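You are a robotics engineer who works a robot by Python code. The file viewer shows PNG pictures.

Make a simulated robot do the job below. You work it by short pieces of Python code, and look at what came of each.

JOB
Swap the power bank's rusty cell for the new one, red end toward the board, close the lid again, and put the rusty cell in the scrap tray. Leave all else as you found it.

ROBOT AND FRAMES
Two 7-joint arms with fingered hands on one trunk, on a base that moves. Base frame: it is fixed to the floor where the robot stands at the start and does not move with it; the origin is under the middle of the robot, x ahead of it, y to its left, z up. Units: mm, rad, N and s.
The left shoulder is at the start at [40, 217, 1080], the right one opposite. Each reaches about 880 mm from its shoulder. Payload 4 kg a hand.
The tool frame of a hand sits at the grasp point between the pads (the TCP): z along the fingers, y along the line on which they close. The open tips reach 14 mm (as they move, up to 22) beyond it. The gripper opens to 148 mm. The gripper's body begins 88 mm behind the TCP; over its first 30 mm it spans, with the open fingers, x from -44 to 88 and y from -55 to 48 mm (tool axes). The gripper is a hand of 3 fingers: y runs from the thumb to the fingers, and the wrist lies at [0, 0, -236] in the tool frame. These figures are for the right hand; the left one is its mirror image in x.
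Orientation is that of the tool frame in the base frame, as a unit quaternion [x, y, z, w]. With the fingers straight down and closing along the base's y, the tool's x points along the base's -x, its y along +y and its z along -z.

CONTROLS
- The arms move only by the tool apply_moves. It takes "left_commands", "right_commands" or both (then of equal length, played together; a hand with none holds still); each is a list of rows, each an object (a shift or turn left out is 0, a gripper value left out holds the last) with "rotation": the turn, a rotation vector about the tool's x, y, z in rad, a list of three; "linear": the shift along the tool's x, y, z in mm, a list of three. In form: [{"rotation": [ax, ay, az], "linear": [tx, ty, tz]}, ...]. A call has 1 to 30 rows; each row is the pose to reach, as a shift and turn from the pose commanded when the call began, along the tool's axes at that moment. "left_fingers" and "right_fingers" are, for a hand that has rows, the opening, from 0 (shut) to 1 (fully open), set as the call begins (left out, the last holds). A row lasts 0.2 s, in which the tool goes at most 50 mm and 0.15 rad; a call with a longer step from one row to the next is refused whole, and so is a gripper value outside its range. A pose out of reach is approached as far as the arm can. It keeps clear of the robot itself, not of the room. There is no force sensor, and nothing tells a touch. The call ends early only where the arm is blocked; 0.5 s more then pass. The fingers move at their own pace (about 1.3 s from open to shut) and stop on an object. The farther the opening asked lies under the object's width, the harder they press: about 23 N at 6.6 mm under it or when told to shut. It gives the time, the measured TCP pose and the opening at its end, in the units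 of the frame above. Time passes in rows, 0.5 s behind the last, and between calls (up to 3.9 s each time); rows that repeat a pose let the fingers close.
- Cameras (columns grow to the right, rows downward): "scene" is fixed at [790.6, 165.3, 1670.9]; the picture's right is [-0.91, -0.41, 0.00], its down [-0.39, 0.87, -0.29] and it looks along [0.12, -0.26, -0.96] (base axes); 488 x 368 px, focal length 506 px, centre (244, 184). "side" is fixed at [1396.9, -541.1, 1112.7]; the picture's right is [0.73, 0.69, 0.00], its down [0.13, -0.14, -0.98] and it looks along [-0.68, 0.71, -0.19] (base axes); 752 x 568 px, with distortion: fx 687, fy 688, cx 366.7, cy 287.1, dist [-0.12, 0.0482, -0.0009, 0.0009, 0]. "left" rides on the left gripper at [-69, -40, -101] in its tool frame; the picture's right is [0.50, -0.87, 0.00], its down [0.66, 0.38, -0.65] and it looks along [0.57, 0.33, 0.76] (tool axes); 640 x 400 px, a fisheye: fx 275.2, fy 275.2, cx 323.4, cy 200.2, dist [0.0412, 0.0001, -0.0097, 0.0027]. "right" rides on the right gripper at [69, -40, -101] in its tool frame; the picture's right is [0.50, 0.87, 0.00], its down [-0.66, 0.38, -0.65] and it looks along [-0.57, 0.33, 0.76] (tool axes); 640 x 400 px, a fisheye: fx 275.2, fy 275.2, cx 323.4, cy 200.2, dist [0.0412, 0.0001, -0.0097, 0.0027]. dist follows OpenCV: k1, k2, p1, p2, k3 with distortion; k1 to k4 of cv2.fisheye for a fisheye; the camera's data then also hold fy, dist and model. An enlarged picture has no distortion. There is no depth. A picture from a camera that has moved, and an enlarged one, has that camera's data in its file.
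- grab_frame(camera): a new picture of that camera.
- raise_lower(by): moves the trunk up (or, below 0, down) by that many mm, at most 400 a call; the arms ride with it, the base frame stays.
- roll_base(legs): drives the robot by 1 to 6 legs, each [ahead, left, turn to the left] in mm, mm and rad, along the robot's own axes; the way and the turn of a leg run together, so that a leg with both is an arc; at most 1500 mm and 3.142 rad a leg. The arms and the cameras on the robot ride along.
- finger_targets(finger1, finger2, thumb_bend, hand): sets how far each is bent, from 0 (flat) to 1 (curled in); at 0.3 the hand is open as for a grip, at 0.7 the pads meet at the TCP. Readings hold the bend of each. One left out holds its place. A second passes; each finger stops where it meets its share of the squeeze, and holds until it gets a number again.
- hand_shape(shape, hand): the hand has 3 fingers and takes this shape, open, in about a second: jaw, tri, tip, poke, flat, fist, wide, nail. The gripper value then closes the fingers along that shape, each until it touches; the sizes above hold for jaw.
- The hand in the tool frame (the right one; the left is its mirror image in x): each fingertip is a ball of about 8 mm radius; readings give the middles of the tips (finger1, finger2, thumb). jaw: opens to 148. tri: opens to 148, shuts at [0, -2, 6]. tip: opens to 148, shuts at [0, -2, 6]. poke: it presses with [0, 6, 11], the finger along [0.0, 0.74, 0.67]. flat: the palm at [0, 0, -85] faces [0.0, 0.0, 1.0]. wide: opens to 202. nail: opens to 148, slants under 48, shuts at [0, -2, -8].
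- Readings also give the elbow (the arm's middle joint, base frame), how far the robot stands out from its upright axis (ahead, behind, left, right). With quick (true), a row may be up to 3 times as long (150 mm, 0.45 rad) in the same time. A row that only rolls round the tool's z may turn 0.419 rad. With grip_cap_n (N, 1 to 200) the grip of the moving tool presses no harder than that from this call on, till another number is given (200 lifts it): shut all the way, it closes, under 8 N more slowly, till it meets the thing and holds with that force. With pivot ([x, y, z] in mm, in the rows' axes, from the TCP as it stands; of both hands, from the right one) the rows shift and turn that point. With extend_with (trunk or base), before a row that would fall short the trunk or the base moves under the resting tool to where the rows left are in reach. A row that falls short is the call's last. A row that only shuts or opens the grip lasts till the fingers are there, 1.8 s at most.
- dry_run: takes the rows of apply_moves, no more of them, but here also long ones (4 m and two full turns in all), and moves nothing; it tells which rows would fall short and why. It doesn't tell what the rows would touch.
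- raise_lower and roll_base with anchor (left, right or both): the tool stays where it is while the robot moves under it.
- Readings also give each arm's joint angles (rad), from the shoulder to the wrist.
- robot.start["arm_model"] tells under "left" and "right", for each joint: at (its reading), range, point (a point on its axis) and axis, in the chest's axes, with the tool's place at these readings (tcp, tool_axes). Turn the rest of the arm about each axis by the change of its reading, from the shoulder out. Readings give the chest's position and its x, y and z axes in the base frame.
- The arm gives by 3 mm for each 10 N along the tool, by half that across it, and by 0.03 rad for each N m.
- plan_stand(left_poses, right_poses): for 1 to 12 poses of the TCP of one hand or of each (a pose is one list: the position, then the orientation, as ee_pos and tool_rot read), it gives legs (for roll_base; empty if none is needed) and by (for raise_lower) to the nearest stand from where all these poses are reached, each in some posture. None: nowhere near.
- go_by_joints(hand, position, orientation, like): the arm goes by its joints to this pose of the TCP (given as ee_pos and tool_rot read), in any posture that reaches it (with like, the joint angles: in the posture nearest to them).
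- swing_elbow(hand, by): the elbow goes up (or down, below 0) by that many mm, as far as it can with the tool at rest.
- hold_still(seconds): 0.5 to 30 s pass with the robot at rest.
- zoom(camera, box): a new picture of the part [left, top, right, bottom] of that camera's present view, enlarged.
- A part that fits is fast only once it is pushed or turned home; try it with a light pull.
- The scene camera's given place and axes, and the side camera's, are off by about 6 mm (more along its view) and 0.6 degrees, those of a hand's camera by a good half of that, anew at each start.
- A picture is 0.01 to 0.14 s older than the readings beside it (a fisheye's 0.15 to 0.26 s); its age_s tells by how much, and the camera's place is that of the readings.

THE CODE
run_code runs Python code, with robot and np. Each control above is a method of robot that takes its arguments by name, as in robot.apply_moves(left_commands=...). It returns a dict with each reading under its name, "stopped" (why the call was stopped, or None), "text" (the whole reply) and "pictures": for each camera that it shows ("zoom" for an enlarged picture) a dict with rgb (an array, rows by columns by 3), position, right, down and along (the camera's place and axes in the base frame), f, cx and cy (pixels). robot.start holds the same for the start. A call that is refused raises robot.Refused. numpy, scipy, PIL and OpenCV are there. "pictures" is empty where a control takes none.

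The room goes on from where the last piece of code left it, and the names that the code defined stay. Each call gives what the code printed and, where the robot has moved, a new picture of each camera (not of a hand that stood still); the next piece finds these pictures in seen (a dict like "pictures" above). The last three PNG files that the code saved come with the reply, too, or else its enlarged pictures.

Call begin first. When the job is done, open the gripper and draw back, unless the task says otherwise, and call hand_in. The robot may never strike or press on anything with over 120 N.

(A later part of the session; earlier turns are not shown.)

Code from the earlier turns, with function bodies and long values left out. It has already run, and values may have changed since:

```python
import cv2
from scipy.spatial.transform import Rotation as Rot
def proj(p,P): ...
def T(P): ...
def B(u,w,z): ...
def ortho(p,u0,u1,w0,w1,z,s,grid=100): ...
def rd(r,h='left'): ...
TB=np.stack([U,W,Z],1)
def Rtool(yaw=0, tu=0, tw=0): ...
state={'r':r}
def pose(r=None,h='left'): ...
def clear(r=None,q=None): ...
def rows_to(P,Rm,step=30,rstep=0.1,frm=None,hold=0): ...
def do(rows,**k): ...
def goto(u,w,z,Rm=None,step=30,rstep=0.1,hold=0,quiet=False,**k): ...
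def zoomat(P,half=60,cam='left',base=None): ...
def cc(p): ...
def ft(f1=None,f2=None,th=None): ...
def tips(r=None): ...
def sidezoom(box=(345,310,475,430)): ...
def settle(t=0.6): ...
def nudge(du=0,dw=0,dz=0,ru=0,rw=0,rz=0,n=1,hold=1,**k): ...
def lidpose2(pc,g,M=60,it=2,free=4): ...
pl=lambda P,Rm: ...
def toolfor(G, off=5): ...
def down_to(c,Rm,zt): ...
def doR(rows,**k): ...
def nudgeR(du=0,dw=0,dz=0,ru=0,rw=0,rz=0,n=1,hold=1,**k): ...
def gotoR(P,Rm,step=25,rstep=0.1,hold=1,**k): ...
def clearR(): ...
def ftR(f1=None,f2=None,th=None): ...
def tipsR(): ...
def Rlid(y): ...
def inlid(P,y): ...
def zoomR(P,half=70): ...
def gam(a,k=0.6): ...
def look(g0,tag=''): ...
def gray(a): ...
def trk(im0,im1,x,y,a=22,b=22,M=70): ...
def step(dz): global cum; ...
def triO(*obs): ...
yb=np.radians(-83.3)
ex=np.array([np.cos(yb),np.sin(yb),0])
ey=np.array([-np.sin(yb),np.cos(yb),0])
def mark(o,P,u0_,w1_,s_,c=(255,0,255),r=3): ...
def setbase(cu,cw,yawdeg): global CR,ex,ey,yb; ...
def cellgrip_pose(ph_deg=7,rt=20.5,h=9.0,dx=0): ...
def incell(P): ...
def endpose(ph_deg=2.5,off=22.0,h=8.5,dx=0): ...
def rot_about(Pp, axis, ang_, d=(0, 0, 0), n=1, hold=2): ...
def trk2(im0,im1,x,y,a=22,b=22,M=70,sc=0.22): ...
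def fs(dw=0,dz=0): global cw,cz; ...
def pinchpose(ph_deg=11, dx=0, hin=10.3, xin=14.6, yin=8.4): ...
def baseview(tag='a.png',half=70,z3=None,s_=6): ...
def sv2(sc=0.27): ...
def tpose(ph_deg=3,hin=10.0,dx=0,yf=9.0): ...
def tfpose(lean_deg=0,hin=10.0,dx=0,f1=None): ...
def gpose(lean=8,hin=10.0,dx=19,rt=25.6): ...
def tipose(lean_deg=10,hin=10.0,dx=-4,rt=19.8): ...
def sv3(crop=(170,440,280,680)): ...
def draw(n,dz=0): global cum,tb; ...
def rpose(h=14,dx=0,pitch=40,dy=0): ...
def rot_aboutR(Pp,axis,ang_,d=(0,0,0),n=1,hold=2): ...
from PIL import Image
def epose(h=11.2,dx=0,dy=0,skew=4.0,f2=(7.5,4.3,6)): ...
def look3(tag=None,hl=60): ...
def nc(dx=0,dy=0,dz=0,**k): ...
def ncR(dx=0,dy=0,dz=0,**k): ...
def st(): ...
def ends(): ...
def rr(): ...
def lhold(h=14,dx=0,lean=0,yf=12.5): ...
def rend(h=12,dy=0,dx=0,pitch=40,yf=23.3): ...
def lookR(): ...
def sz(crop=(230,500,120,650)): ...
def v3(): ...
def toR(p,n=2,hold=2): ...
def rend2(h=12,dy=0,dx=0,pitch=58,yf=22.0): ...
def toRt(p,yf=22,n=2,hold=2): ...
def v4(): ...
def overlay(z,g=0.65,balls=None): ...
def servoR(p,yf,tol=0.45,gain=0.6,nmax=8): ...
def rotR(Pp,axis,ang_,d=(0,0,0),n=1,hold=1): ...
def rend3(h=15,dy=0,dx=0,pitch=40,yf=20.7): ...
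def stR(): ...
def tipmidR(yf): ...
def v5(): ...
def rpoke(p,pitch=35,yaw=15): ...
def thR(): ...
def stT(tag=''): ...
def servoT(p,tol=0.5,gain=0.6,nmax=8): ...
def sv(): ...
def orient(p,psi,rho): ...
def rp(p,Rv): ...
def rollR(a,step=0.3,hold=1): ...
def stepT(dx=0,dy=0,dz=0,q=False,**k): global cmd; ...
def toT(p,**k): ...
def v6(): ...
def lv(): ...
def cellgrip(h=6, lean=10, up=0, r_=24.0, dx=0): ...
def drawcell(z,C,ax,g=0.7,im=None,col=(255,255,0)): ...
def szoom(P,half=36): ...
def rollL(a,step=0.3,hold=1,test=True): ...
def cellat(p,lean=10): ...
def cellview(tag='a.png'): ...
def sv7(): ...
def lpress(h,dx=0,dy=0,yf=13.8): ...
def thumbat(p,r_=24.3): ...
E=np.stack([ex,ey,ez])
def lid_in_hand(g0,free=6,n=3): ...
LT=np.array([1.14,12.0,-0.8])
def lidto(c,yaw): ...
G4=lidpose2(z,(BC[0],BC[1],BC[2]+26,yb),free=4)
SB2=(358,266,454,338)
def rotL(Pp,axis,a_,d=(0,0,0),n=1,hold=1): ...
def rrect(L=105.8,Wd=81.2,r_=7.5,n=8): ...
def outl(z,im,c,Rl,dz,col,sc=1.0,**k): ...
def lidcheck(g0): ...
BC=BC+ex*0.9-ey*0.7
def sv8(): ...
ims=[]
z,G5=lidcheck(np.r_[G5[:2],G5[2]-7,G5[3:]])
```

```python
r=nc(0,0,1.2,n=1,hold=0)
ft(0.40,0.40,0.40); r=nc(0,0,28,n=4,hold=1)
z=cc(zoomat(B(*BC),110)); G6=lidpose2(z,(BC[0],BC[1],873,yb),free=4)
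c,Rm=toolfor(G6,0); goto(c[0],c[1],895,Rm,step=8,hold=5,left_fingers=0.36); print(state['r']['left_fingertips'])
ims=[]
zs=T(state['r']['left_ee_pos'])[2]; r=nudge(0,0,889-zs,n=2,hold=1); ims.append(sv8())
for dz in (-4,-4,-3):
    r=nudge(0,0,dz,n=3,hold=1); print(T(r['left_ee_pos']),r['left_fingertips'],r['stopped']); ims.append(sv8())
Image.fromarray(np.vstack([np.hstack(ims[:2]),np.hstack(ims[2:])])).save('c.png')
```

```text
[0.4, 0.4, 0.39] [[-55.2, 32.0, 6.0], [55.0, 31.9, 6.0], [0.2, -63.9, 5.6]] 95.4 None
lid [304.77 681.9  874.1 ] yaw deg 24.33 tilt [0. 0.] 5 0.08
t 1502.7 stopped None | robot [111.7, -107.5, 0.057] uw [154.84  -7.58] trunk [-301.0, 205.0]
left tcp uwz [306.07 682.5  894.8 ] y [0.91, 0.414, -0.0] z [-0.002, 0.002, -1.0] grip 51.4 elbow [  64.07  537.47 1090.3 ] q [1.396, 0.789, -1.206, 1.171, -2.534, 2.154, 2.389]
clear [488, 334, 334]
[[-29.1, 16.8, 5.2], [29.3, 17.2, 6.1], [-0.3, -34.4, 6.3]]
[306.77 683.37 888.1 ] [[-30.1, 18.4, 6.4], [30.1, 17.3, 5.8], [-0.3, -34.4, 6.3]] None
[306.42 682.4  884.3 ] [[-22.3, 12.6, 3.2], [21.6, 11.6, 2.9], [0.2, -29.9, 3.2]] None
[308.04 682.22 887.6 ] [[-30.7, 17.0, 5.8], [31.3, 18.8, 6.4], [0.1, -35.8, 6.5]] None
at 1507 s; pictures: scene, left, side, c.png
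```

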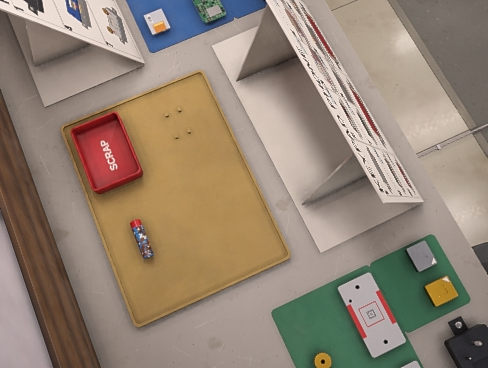

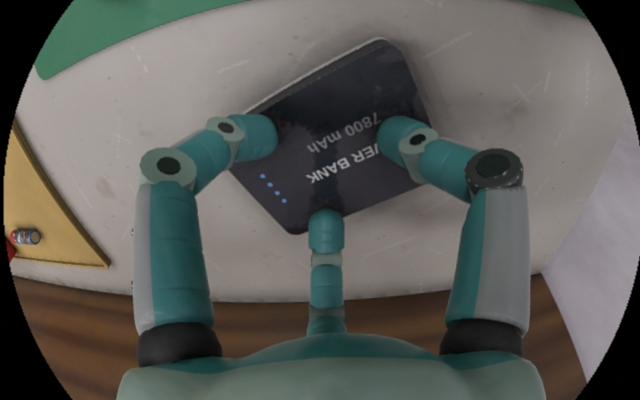

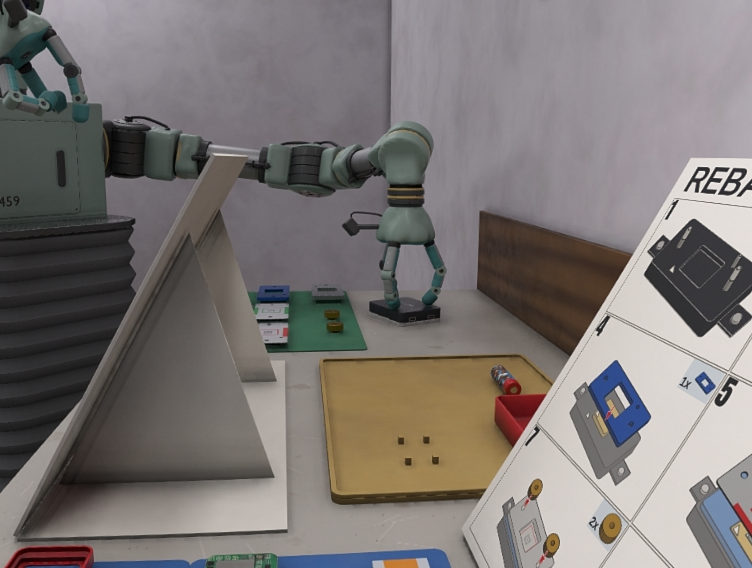

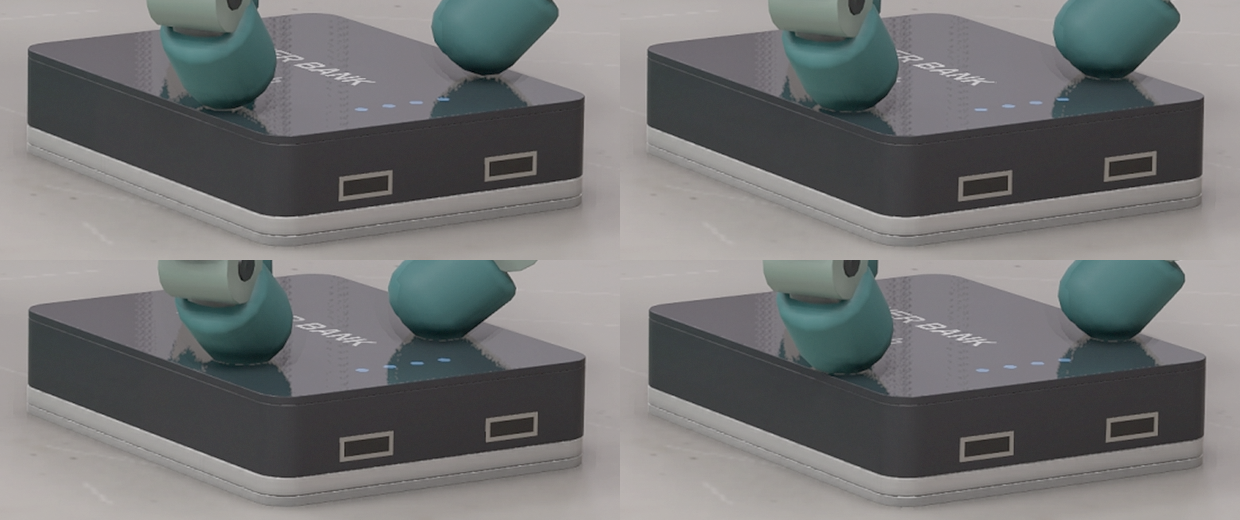

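```python
r=nudge(0,0,12,n=4,hold=0); r=nudge(0,0,18,n=2,hold=4,left_fingers=0.76); settle()
z=cc(zoomat(B(*BC),110)); G6=lidpose2(z,G6[:4],free=4)
c,Rm=toolfor(G6,9); down_to(c,Rm,870.5); print(inlid(tips(),G6).round(1))
ft(0.42,0.42,0.43); settle(0.5)
ft(0.6,0.6,0.485); r=settle(1.2); print(r['left_bend'],r['left_fingertips'])
ims=[sv8()]
for dz in (2.5,2.5,3):
    r=nudge(0,0,dz,n=2,hold=1); print(T(r['left_ee_pos']),r['left_fingertips']); ims.append(sv8())
Image.fromarray(np.vstack([np.hstack(ims[:2]),np.hstack(ims[2:])])).save('c.png')
```

```text
lid [305.63 682.37 872.08] yaw deg 24.36 tilt [0. 0.] 5 0.08
err [-0.6  -1.84 -1.3 ] [0.   0.   1.21] [501, 337, 337]
err [-1.33 -1.01 -1.3 ]
[[ 21.6 -56.1  -8.6]
 [ 21.5  54.6  -9.5]
 [-74.3  -0.1  -8.9]]
[0.42, 0.42, 0.41] [[-51.8, 30.4, 6.5], [52.6, 30.6, 6.5], [0.2, -57.8, 6.2]] 87.2 None
[0.46, 0.46, 0.48] [[-46.3, 27.0, 6.7], [46.8, 26.9, 7.4], [-0.2, -46.6, 6.3]] 72.1 None
[0.46, 0.46, 0.48] [[-46.3, 27.0, 6.7], [46.8, 26.9, 7.4], [-0.2, -46.6, 6.3]]
[298.18 678.   873.4 ] [[-46.3, 27.0, 6.7], [46.8, 26.9, 7.4], [-0.2, -46.6, 6.3]]
[296.26 677.92 874.7 ] [[-46.3, 27.0, 6.7], [46.8, 26.9, 7.4], [-0.2, -46.6, 6.3]]
[295.95 678.58 878.9 ] [[-46.3, 27.0, 6.7], [46.8, 26.9, 7.4], [-0.2, -46.6, 6.3]]
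at 1523 s; pictures: scene, left, side, c.png
```

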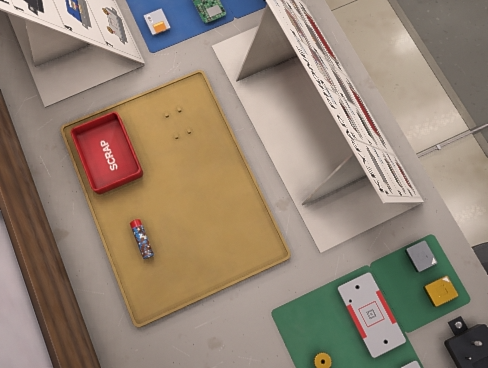

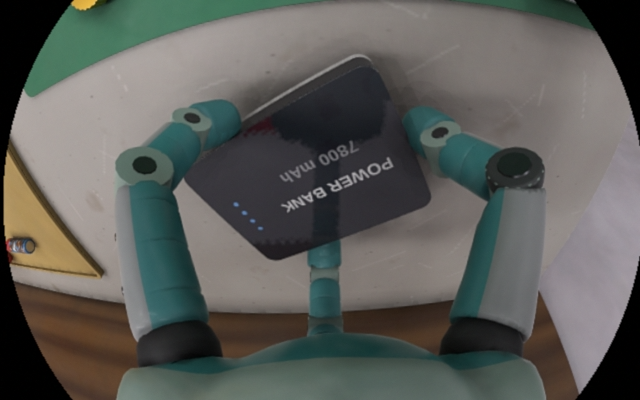

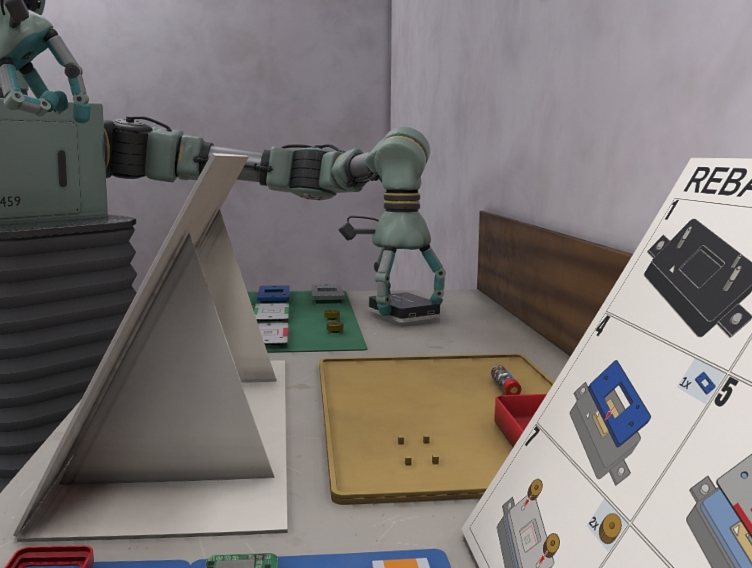

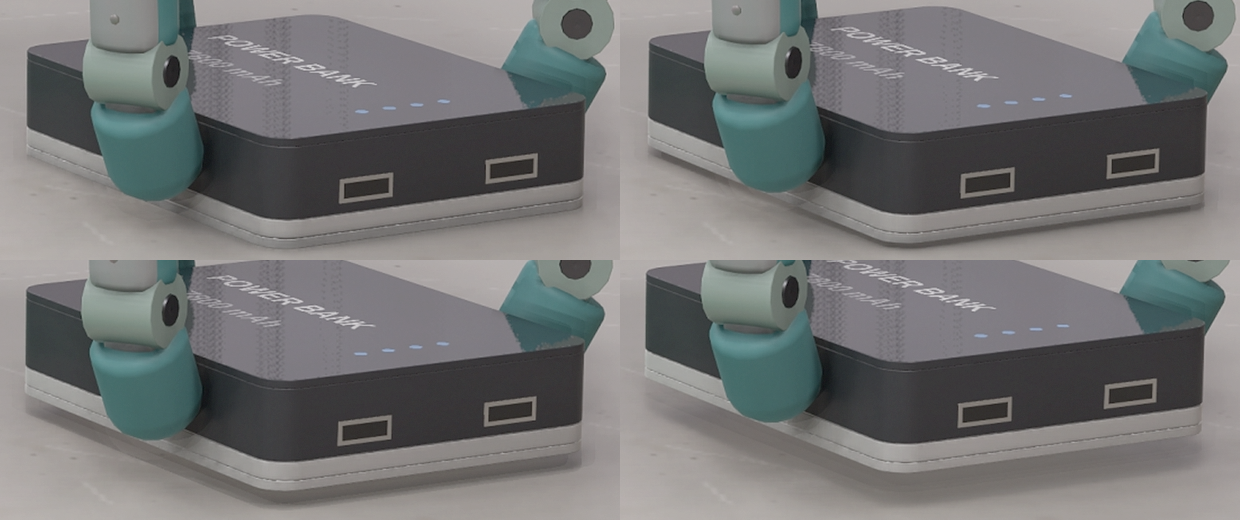

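```python
def inhand(g0,half=110):
    z=cc(zoomat(B(*g0[:3]),half)); g=lidpose2(z,g0,free=6); P,Rm=z['pose']; Rl=Rm.T@TB@Rlid(g)
    print('in hand',np.round(Rm.T@(B(*g[:3])-P),1),np.round(Rl[:,0],3).tolist(),np.round(Rl[:,2],3).tolist(),state['r']['left_fingertips']); return g
def guess():
    P,Rm=pose(); y_=T(Rm[:,1]); y_=TB.T@Rm[:,1]; return np.r_[T(P+Rm@LT),np.arctan2(y_[1],y_[0]),0,0]
LT=np.array([0,12,-3.0]); settle(); g=inhand(guess())
settle(8); g=inhand(guess())
r=nudge(0,0,25,n=5,hold=0)
goto(375,655,908,Rtool(np.radians(270)),step=8,rstep=0.04,hold=2); settle(); g=inhand(guess())
```

```text
lid [306.82 681.33 881.98] yaw deg 24.39 tilt [-0.01  0.01] 5 0.01
in hand [-2.  11.  -2.9] [-0.001, 1.0, 0.018] [0.007, 0.018, -1.0] [[-46.3, 27.0, 6.7], [46.8, 26.9, 7.4], [-0.2, -46.6, 6.3]]
lid [306.84 681.32 881.88] yaw deg 24.39 tilt [-0.01  0.01] 5 0.01
in hand [-2.  11.1 -3. ] [-0.001, 1.0, 0.017] [0.008, 0.017, -1.0] [[-46.3, 27.0, 6.7], [46.8, 26.9, 7.4], [-0.2, -46.6, 6.3]]
t 1535.4 stopped None | robot [111.7, -107.5, 0.057] uw [154.84  -7.58] trunk [-301.0, 205.0]
left tcp uwz [374.2  655.67 909.2 ] y [1.0, 0.0, -0.001] z [-0.001, -0.002, -1.0] grip 71.9 elbow [ 121.12  526.99 1111.5 ] q [1.484, 0.635, -1.307, 1.08, -2.47, 2.129, 2.058]
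clear [430, 267, 265]
lid [384.55 655.2  911.27] yaw deg -0.01 tilt [-0.01  0.02] 5 0.01
in hand [-0.7 10.5 -2.5] [0.002, 1.0, 0.016] [0.005, 0.016, -1.0] [[-46.3, 27.0, 6.7], [46.8, 26.9, 7.4], [-0.2, -46.6, 6.3]]
at 1536 s; pictures: scene, left, side, 2893_zoom.png, 2896_zoom.png, 2901_zoom.png
```

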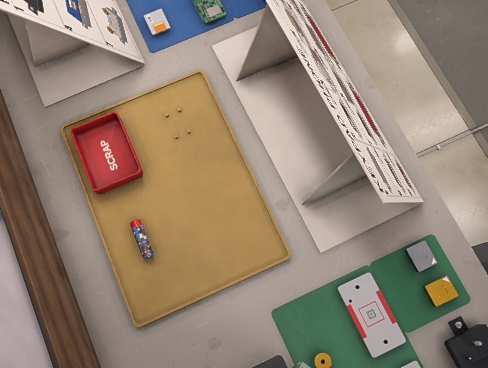

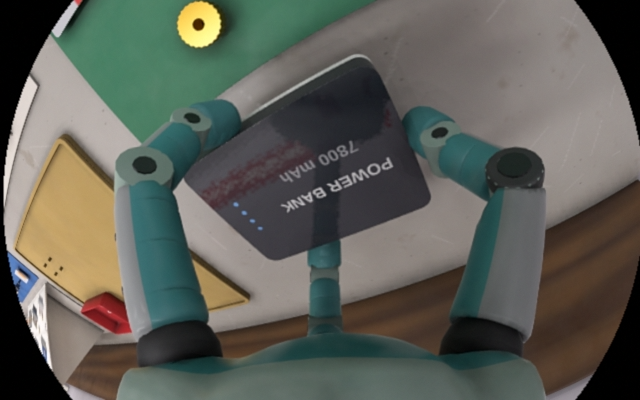

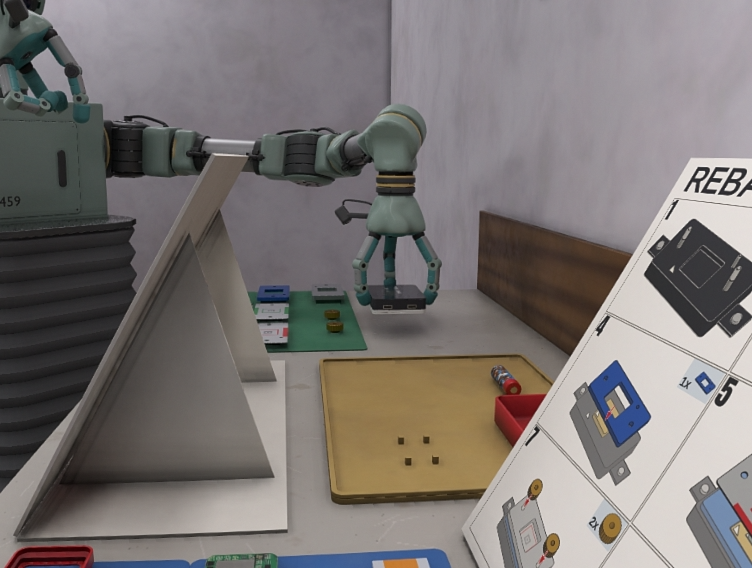

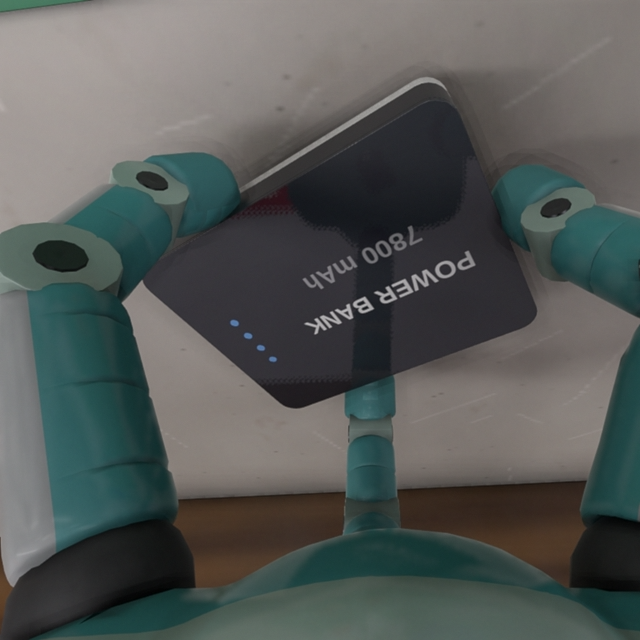

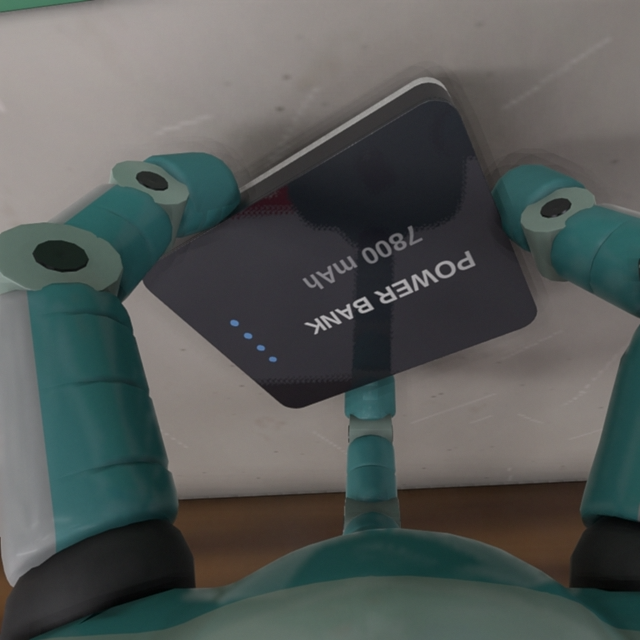

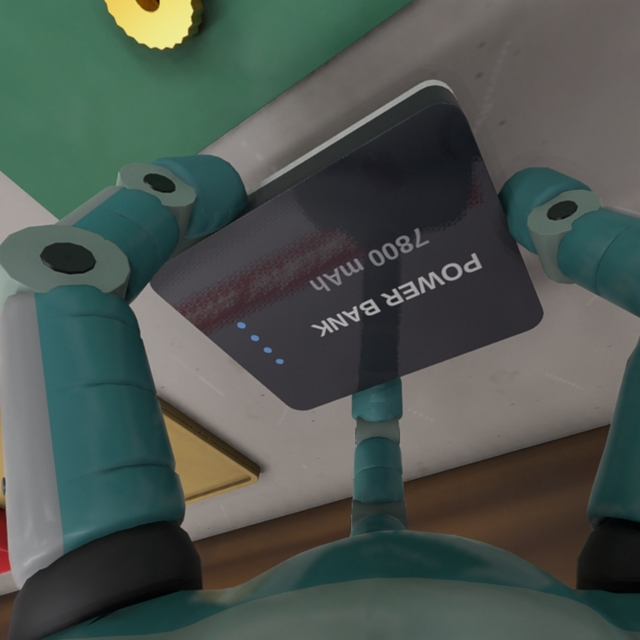

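```python
up=state['r']['trunk travel left (down, up)'][1]
r=robot.raise_lower(by=float(up-4),anchor='left'); state['r']=r; rd(r,None); print(clear(),clearR(),r['left_fingertips'])
if not r['stopped']:
    h=r['robot x, y, heading'][2]
    r=robot.roll_base(legs=[[0,0,-0.728-h]],anchor='left'); state['r']=r; rd(r,None); print(clear(),clearR())
settle(); g=inhand(guess()); Image.fromarray(gam(szoom(B(*g[:3]),45)['rgb'],0.8)).save('a.png')
```

```text
t 1539.6 stopped None | robot [111.7, -107.5, 0.057] uw [154.84  -7.58] trunk [-502.0, 4.0]
left tcp uwz [374.16 656.17 909.  ] y [1.0, 0.0, 0.003] z [0.003, 0.003, -1.0] grip 71.9 elbow [ 142.74  499.01 1198.1 ] q [1.126, 0.518, -1.19, 0.85, -2.477, 1.7, 2.138]
right tcp uwz [ 515.43  231.21 1369.4 ] y [-0.029, -0.783, -0.622] z [-0.082, 0.622, -0.779] grip 0.0 elbow [ 521.18 -186.56 1639.1 ] q [2.913, 0.518, -2.539, 2.157, -0.644, 0.565, -0.183]
[413, 266, 264] [648, 574, 341] [[-46.3, 27.0, 6.7], [46.8, 26.9, 7.4], [-0.2, -46.6, 6.3]]
t 1546.5 stopped None | robot [114.5, -106.8, -0.735] uw [156.49  -5.21] trunk [-501.0, 5.0]
left tcp uwz [376.15 655.25 909.6 ] y [1.0, -0.004, 0.0] z [0.0, -0.004, -1.0] grip 71.1 elbow [ 203.21  570.86 1388.  ] q [0.202, 1.805, -1.211, 1.653, -1.459, 0.644, 2.749]
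right tcp uwz [ 579.45  -89.68 1370.2 ] y [-0.572, -0.534, -0.622] z [0.381, 0.499, -0.779] grip 0.0 elbow [ 266.63 -422.16 1631.6 ] q [2.986, 0.606, -2.581, 2.225, -0.667, 0.579, -0.201]
[399, 269, 267] [749, 795, 597]
lid [387.8  654.35 910.05] yaw deg -0.26 tilt [-0.01  0.02] 5 0.01
in hand [-1.2 11.7 -0.4] [-0.0, 1.0, 0.019] [0.007, 0.019, -1.0] [[-46.3, 27.0, 6.7], [46.8, 26.9, 7.4], [0.1, -46.4, 5.6]]
at 1547 s; pictures: scene, right, side, a.png
```

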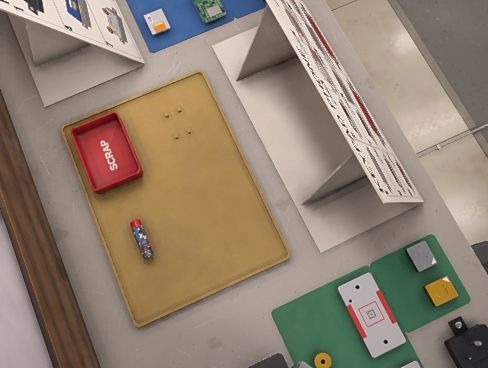

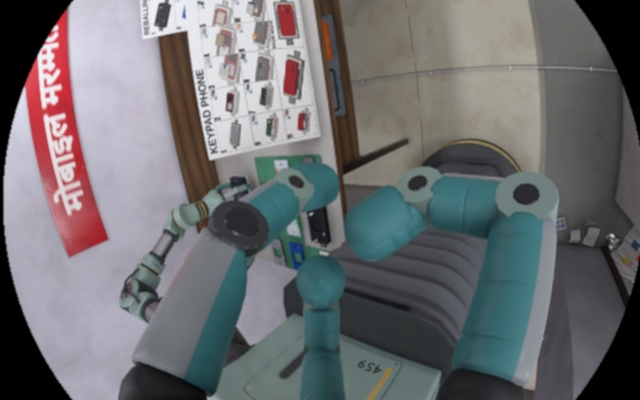

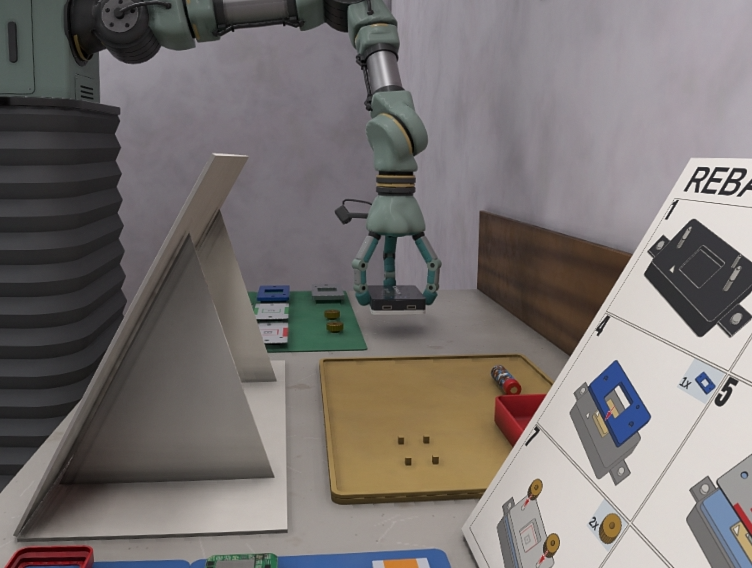

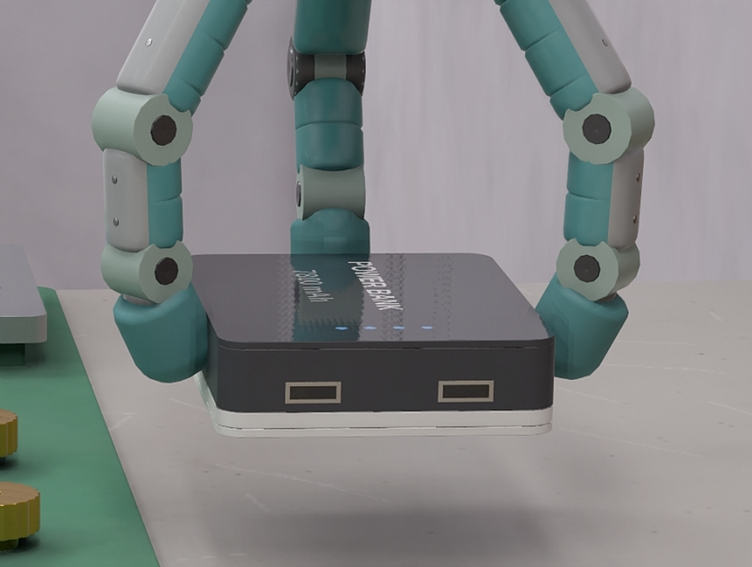

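```python
b0=robot.grab_frame(camera='left')['pictures']['left']['rgb']
r=nudge(-15,-25,3,n=4,hold=1); rd(r)
r=robot.roll_base(legs=[[342,33,0]]); state['r']=r; rd(r,None); print(clear(),clearR())
settle(); g=inhand(guess())
b1=robot.grab_frame(camera='left')['pictures']['left']['rgb']
Image.fromarray(cv2.resize(np.hstack([gam(b0,0.7)[40:290,170:450],gam(b1,0.7)[40:290,170:450]]),None,fx=2,fy=2)).save('a.png')
```

```text
t 1548.4 stopped None | robot [114.5, -106.8, -0.733] uw [156.49  -5.21] trunk [-501.0, 5.0]
left tcp uwz [360.62 629.09 912.5 ] y [1.0, -0.007, 0.0] z [0.0, -0.004, -1.0] grip 71.1 elbow [ 200.98  565.2  1401.2 ] q [0.176, 1.848, -1.243, 1.78, -1.548, 0.552, 2.916]
t 1560.5 stopped None | robot [381.5, -310.0, -0.738] uw [491.27  17.18] trunk [-501.0, 5.0]
left tcp uwz [701.71 654.6  910.6 ] y [1.0, -0.007, 0.002] z [0.002, -0.001, -1.0] grip 71.0 elbow [ 544.65  598.55 1376.5 ] q [0.192, 1.773, -1.194, 1.651, -1.497, 0.665, 2.782]
right tcp uwz [ 913.33  -65.95 1365.7 ] y [-0.577, -0.531, -0.621] z [0.38, 0.498, -0.779] grip 0.0 elbow [ 628.32 -365.67 1641.7 ] q [2.896, 0.518, -2.531, 2.152, -0.644, 0.559, -0.187]
[238, 202, 201] [668, 770, 574]
lid [712.94 655.   911.44] yaw deg -0.49 tilt [-0.01  0.02] 5 0.01
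in hand [ 0.  11.3 -0.9] [-0.002, 1.0, 0.022] [0.006, 0.022, -1.0] [[-46.3, 27.0, 6.7], [46.8, 26.9, 7.4], [0.1, -46.4, 5.6]]
at 1561 s; pictures: scene, right, left, side, a.png
```

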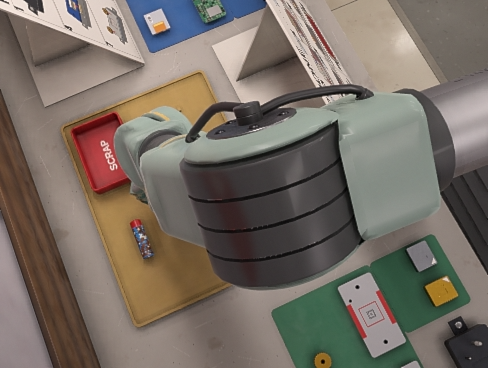

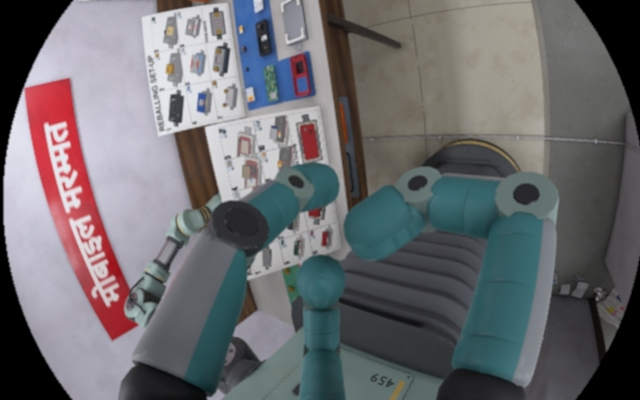

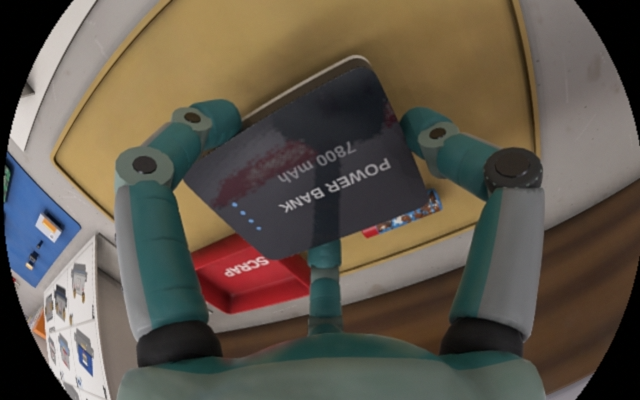

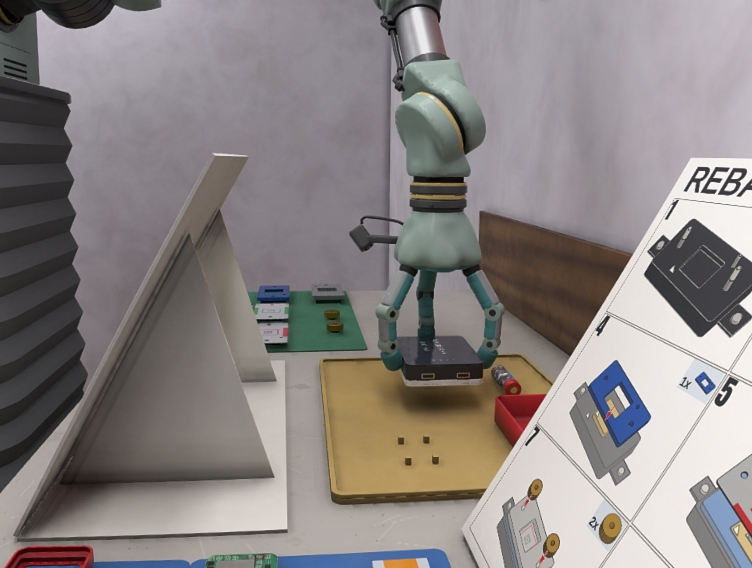

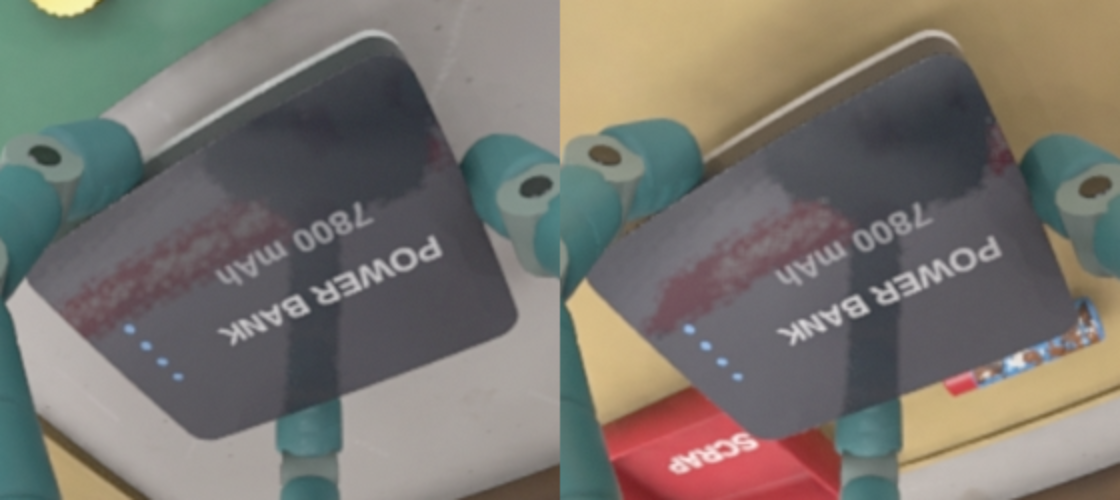

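```python
r=rotL(g[:3],[0,-1,0],0.016,d=(709.5-g[0],624.6-g[1],-14),n=6,hold=1); r=nudge(0,0,0,rz=0.008,n=1,hold=1); settle(); g=inhand(guess()); print(clear(),state['r']['left_joint angles'])
r=nudge(709.5-g[0],624.6-g[1],882.0-g[2],n=5,hold=2); settle(); g=inhand(guess())
def sv9(): return cv2.resize(gam(szoom(B(720,625,868),52)['rgb'],0.8),(600,453))[120:420]
ims=[sv9()]
for dz in (-2.5,-2,-2):
    r=nudge(0,0,dz,n=2,hold=1); print(T(r['left_ee_pos']),r['left_fingertips']); ims.append(sv9())
Image.fromarray(np.vstack([np.hstack(ims[:2]),np.hstack(ims[2:])])).save('c.png')
```

```text
lid [709.47 622.22 901.37] yaw deg 0.08 tilt [-0.01  0.  ] 5 0.02
in hand [-1.3 10.4 -2.9] [-0.001, 1.0, 0.02] [0.006, 0.02, -1.0] [[-46.3, 27.0, 6.7], [46.8, 26.9, 7.4], [0.1, -46.4, 5.6]]
[238, 170, 169] [0.157, 1.768, -1.192, 1.759, -1.655, 0.588, 3.021]
lid [710.2  625.22 880.29] yaw deg 0.09 tilt [-0.01  0.  ] 5 0.01
in hand [-1.8 11.4 -0.8] [-0.001, 1.0, 0.02] [0.006, 0.02, -1.0] [[-46.3, 27.0, 6.7], [46.8, 26.9, 7.4], [0.1, -46.4, 5.6]]
[698.34 627.12 877.1 ] [[-46.3, 27.0, 6.7], [46.8, 26.9, 7.4], [0.1, -46.4, 5.6]]
[698.19 626.99 876.7 ] [[-46.3, 27.0, 6.7], [46.8, 26.9, 7.4], [0.1, -46.4, 5.6]]
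[696.37 627.25 874.3 ] [[-46.3, 27.0, 6.7], [46.8, 26.9, 7.4], [0.1, -46.4, 5.6]]
at 1569 s; pictures: scene, left, side, c.png
```

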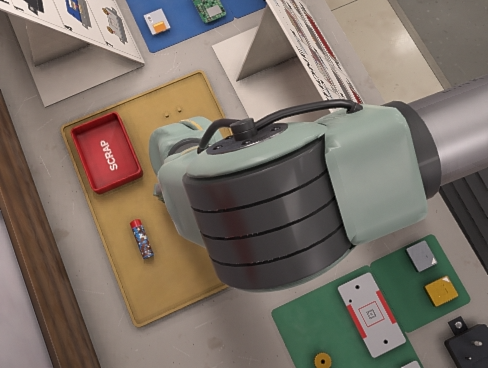

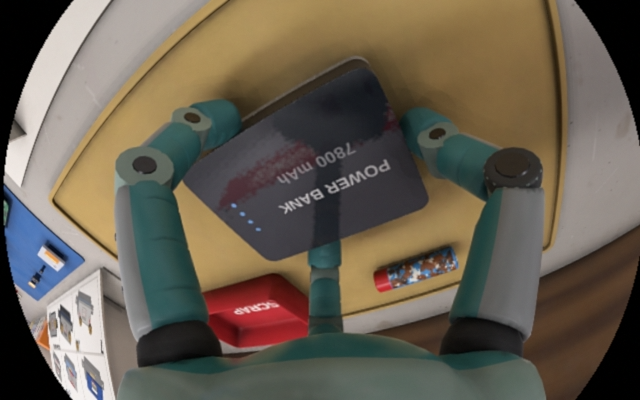

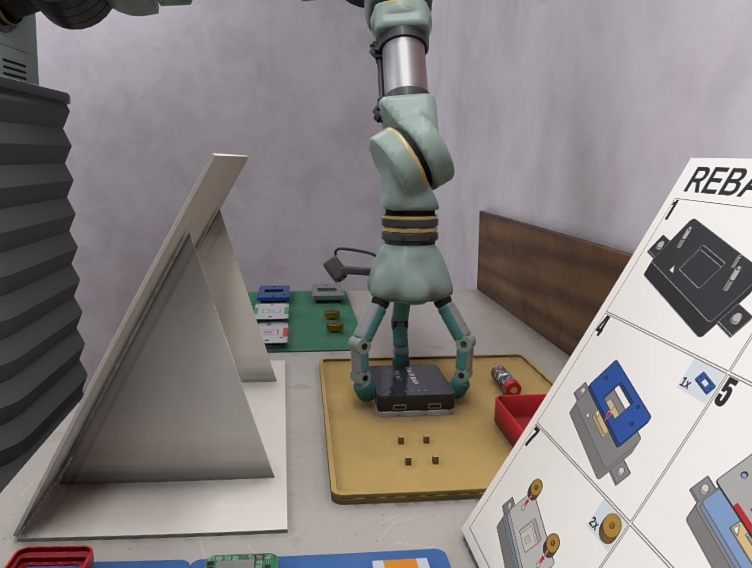

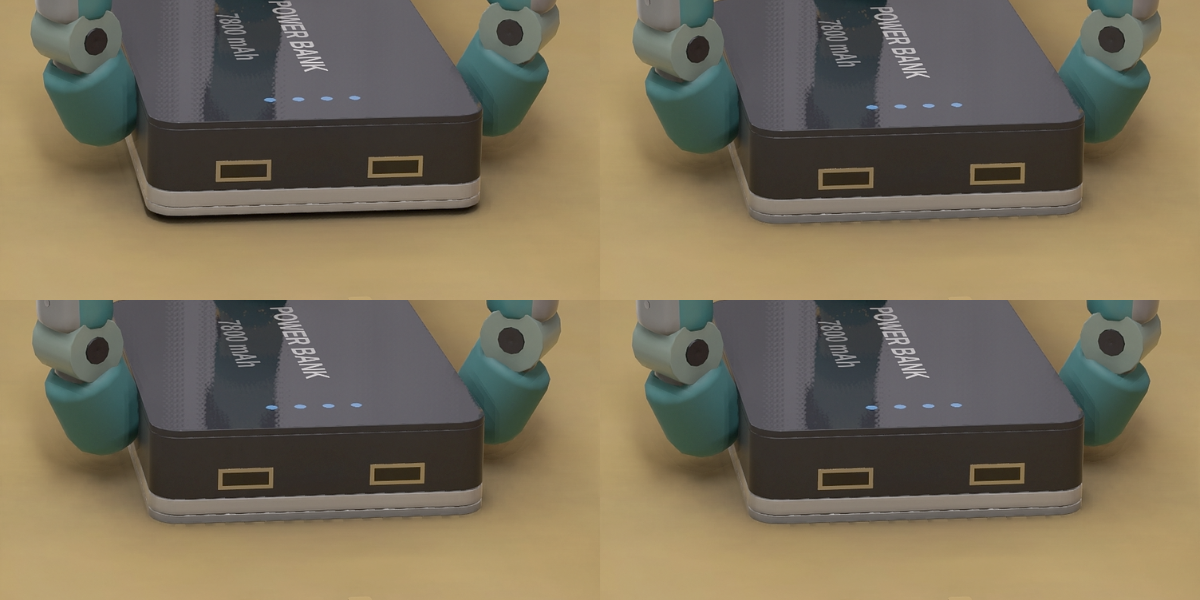

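```python
r=nudge(0,0,3.2,n=2,hold=1)
ft(0.39,0.39,0.39); r=nudge(0,0,60,n=6,hold=1); settle()
z=cc(zoomat(B(709.5,624.6,876.7),85)); GF=lidpose2(z,(709.5,624.6,876.7,0),free=4)
r=goto(700,680,960,Rtool(np.radians(225)),step=15,rstep=0.1,hold=0,left_fingers=0.25)
r=goto(688,730,915,Rtool(np.pi),step=15,rstep=0.1,hold=2); settle()
RC=np.array([688,740,862.3]); z=cc(zoomat(B(*RC),70))
o=gam(ortho(z,638,738,690,790,862.3,7,10),0.8); mark(o,tips(),638,790,7,(0,255,0),49); Image.fromarray(o).save('a.png')
```

```text
[0.39, 0.39, 0.37] [[-56.0, 32.5, 6.3], [56.2, 32.5, 6.1], [0.2, -65.7, 5.8]] 98.8 None
lid [710.53 627.02 877.06] yaw deg -0.05 tilt [0. 0.] 5 0.07
t 1574.9 stopped None | robot [381.4, -310.0, -0.738] uw [491.2   17.12] trunk [-501.0, 5.0]
left tcp uwz [700.37 679.71 960.2 ] y [0.706, -0.709, 0.002] z [0.001, -0.001, -1.0] grip 36.4 elbow [ 527.92  591.11 1403.  ] q [0.34, 1.862, -1.246, 1.625, -1.421, 0.813, 1.815]
clear [252, 240, 226]
t 1577.4 stopped None | robot [381.4, -310.0, -0.738] uw [491.2   17.12] trunk [-501.0, 5.0]
left tcp uwz [687.38 731.42 915.2 ] y [-0.0, -1.0, -0.001] z [-0.003, 0.001, -1.0] grip 37.7 elbow [ 537.33  597.2  1355.4 ] q [0.386, 1.723, -1.358, 1.335, -1.264, 0.82, 0.766]
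clear [226, 251, 275]
at 1578 s; pictures: scene, left, side, a.png
```

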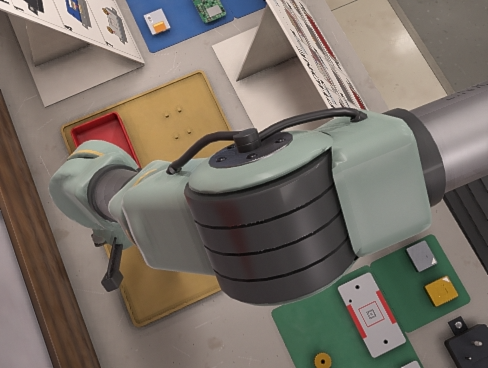

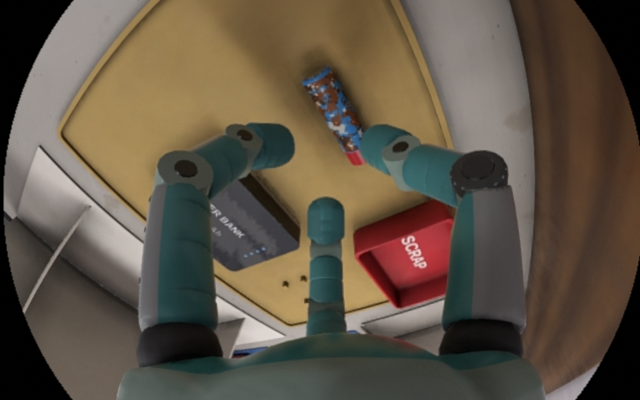

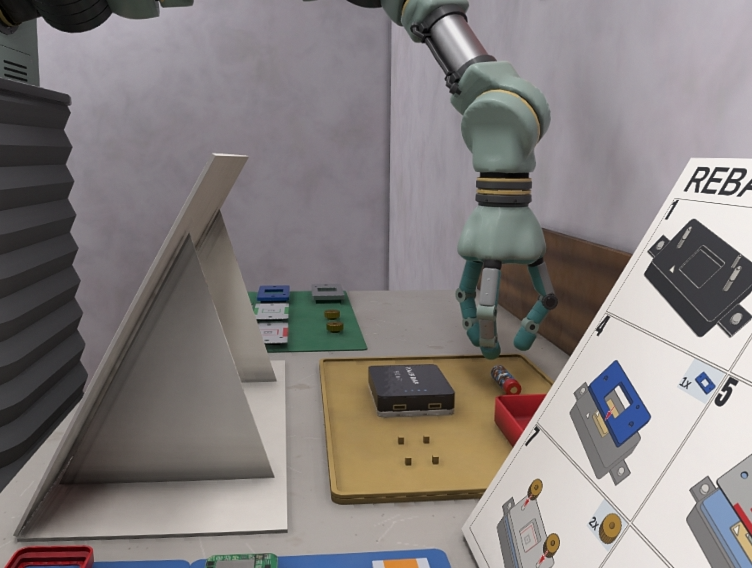

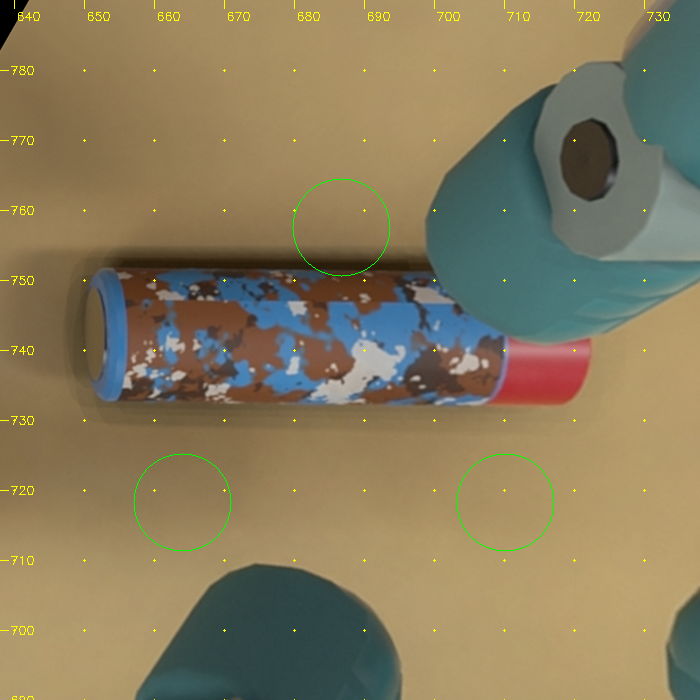

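```python
r=nudge(-2.2,0.9,-33,n=4,hold=1); r=nudge(0,0,-10.5,n=3,hold=2); rd(r)
r=do([dict(linear=[0,0,0])]*1,left_fingers=0.0,grip_cap_n=12); r=do([dict(linear=[0,0,0])]*3); print(r['left_fingertips'],r['left_grip_width'])
r=nudge(0,0,10,n=3,hold=0); r=nudge(0,0,45,n=4,hold=2); print(r['left_fingertips'],r['left_grip_width']); settle()
P,Rm=pose(); Ct=np.array([0,-9.6,9.5]); zc=cc(zoomat(P+Rm@Ct,75)); Image.fromarray(drawcell(zc,P+Rm@Ct,Rm[:,0])).save('b.png')
z=cc(zoomat(B(850,740,870),80)); o=gam(ortho(z,770,940,670,810,878,5,20),0.8); Image.fromarray(o).save('a.png')
```

```text
t 1580.6 stopped None | robot [381.4, -310.0, -0.738] uw [491.2   17.12] trunk [-501.0, 5.0]
left tcp uwz [686.44 731.13 871.7 ] y [-0.0, -1.0, -0.001] z [-0.003, 0.001, -1.0] grip 38.0 elbow [ 554.4   596.96 1318.3 ] q [0.363, 1.625, -1.393, 1.237, -1.208, 0.761, 0.735]
[[-6.5, 7.0, 2.1], [5.3, 7.1, 2.5], [-0.5, -21.1, 5.0]] 22.1
[[-6.5, 7.0, 2.1], [5.3, 7.1, 2.5], [-0.5, -21.1, 5.0]] 22.1
at 1586 s; pictures: scene, left, side, b.png, a.png
```

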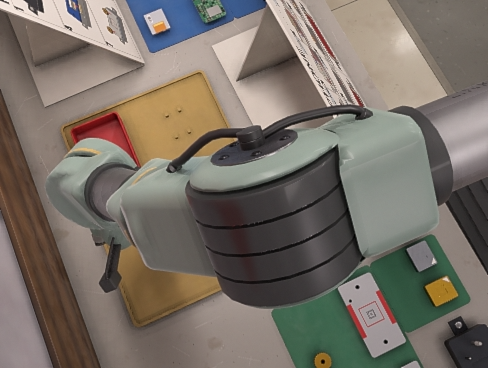

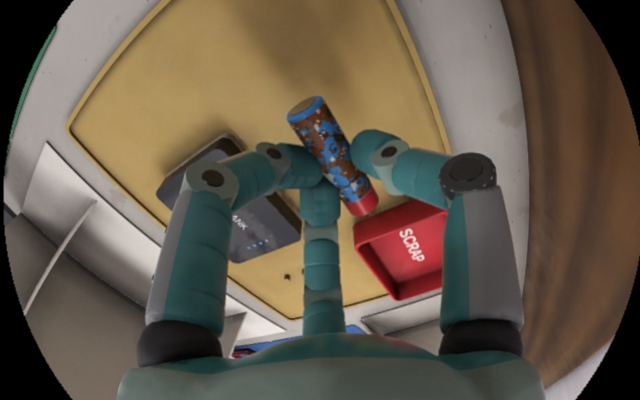

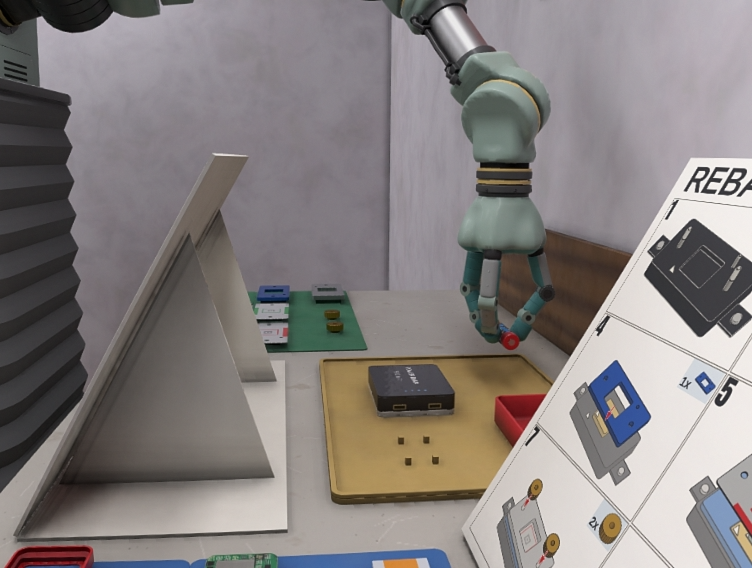

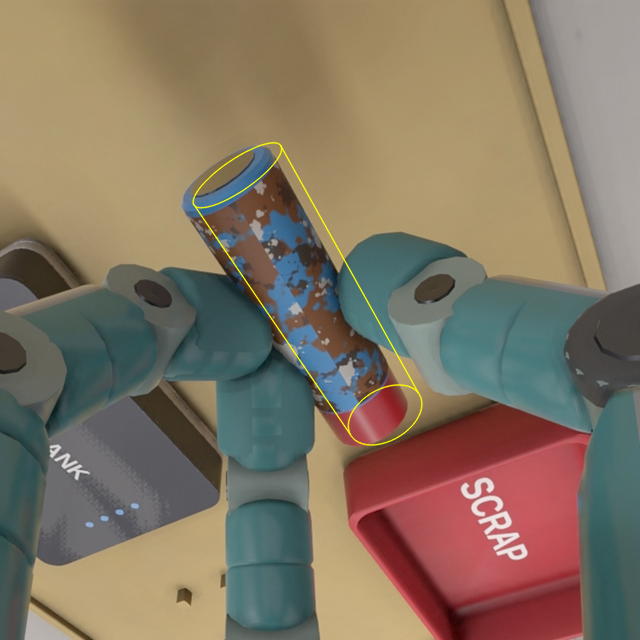

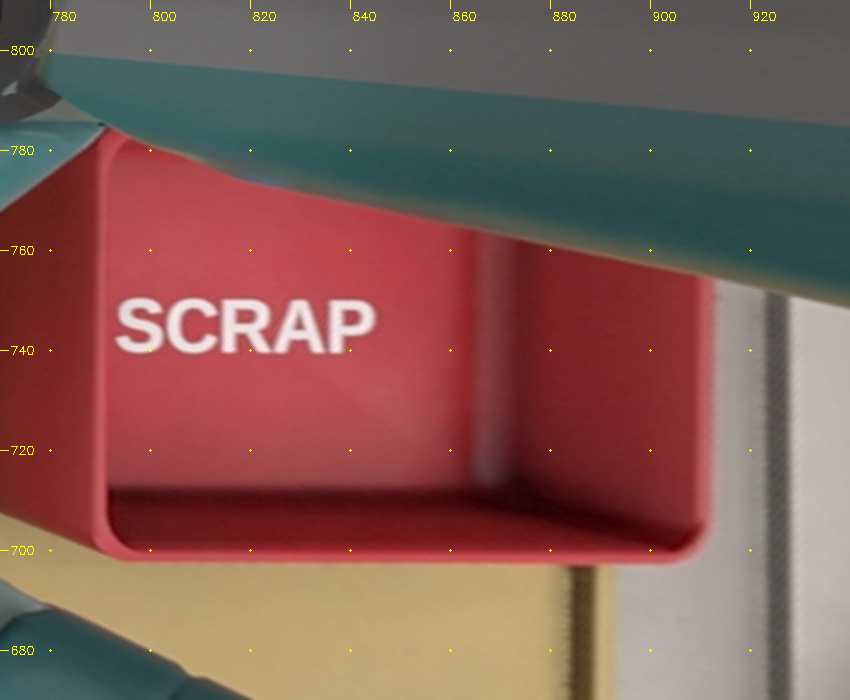

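```python
rows=rows_to(B(850,734,925),Rtool(np.pi),15,0.1); print(robot.dry_run(left_commands=rows)['text'][:200])
r=goto(850,734,925,Rtool(np.pi),step=15,hold=1)
if min(clear())>100:
    r=goto(850,734,895,Rtool(np.pi),step=8,hold=2); settle()
    z=cc(zoomat(B(850,742,875),125)); o=gam(ortho(z,770,940,670,810,878,5,20),0.8); mark(o,tips(),770,810,5,(0,255,0),40); Image.fromarray(o).save('a.png')
```

```text
every row is in reach
left fingertips at the last pose, as now bent (base frame): [[1114.0, -6.0, 924.0], [1124.0, -14.0, 923.0], [1137.0, 11.0, 921.0]]
t 1588.7 stopped None | robot [381.4, -310.0, -0.738] uw [491.2   17.12] trunk [-501.0, 5.0]
left tcp uwz [849.9  735.57 926.2 ] y [-0.0, -1.0, -0.004] z [0.0, 0.004, -1.0] grip 22.1 elbow [ 633.49  578.24 1256.2 ] q [0.744, 1.321, -1.059, 0.852, -1.934, 1.445, 0.649]
clear [161, 187, 281]
t 1590.0 stopped None | robot [381.4, -310.0, -0.738] uw [491.2   17.12] trunk [-501.0, 5.0]
left tcp uwz [851.63 734.96 893.1 ] y [-0.0, -1.0, -0.004] z [-0.001, 0.004, -1.0] grip 22.1 elbow [ 647.17  569.87 1237.1 ] q [0.712, 1.253, -1.052, 0.752, -1.906, 1.393, 0.616]
clear [145, 166, 280]
at 1591 s; pictures: scene, left, side, a.png
```

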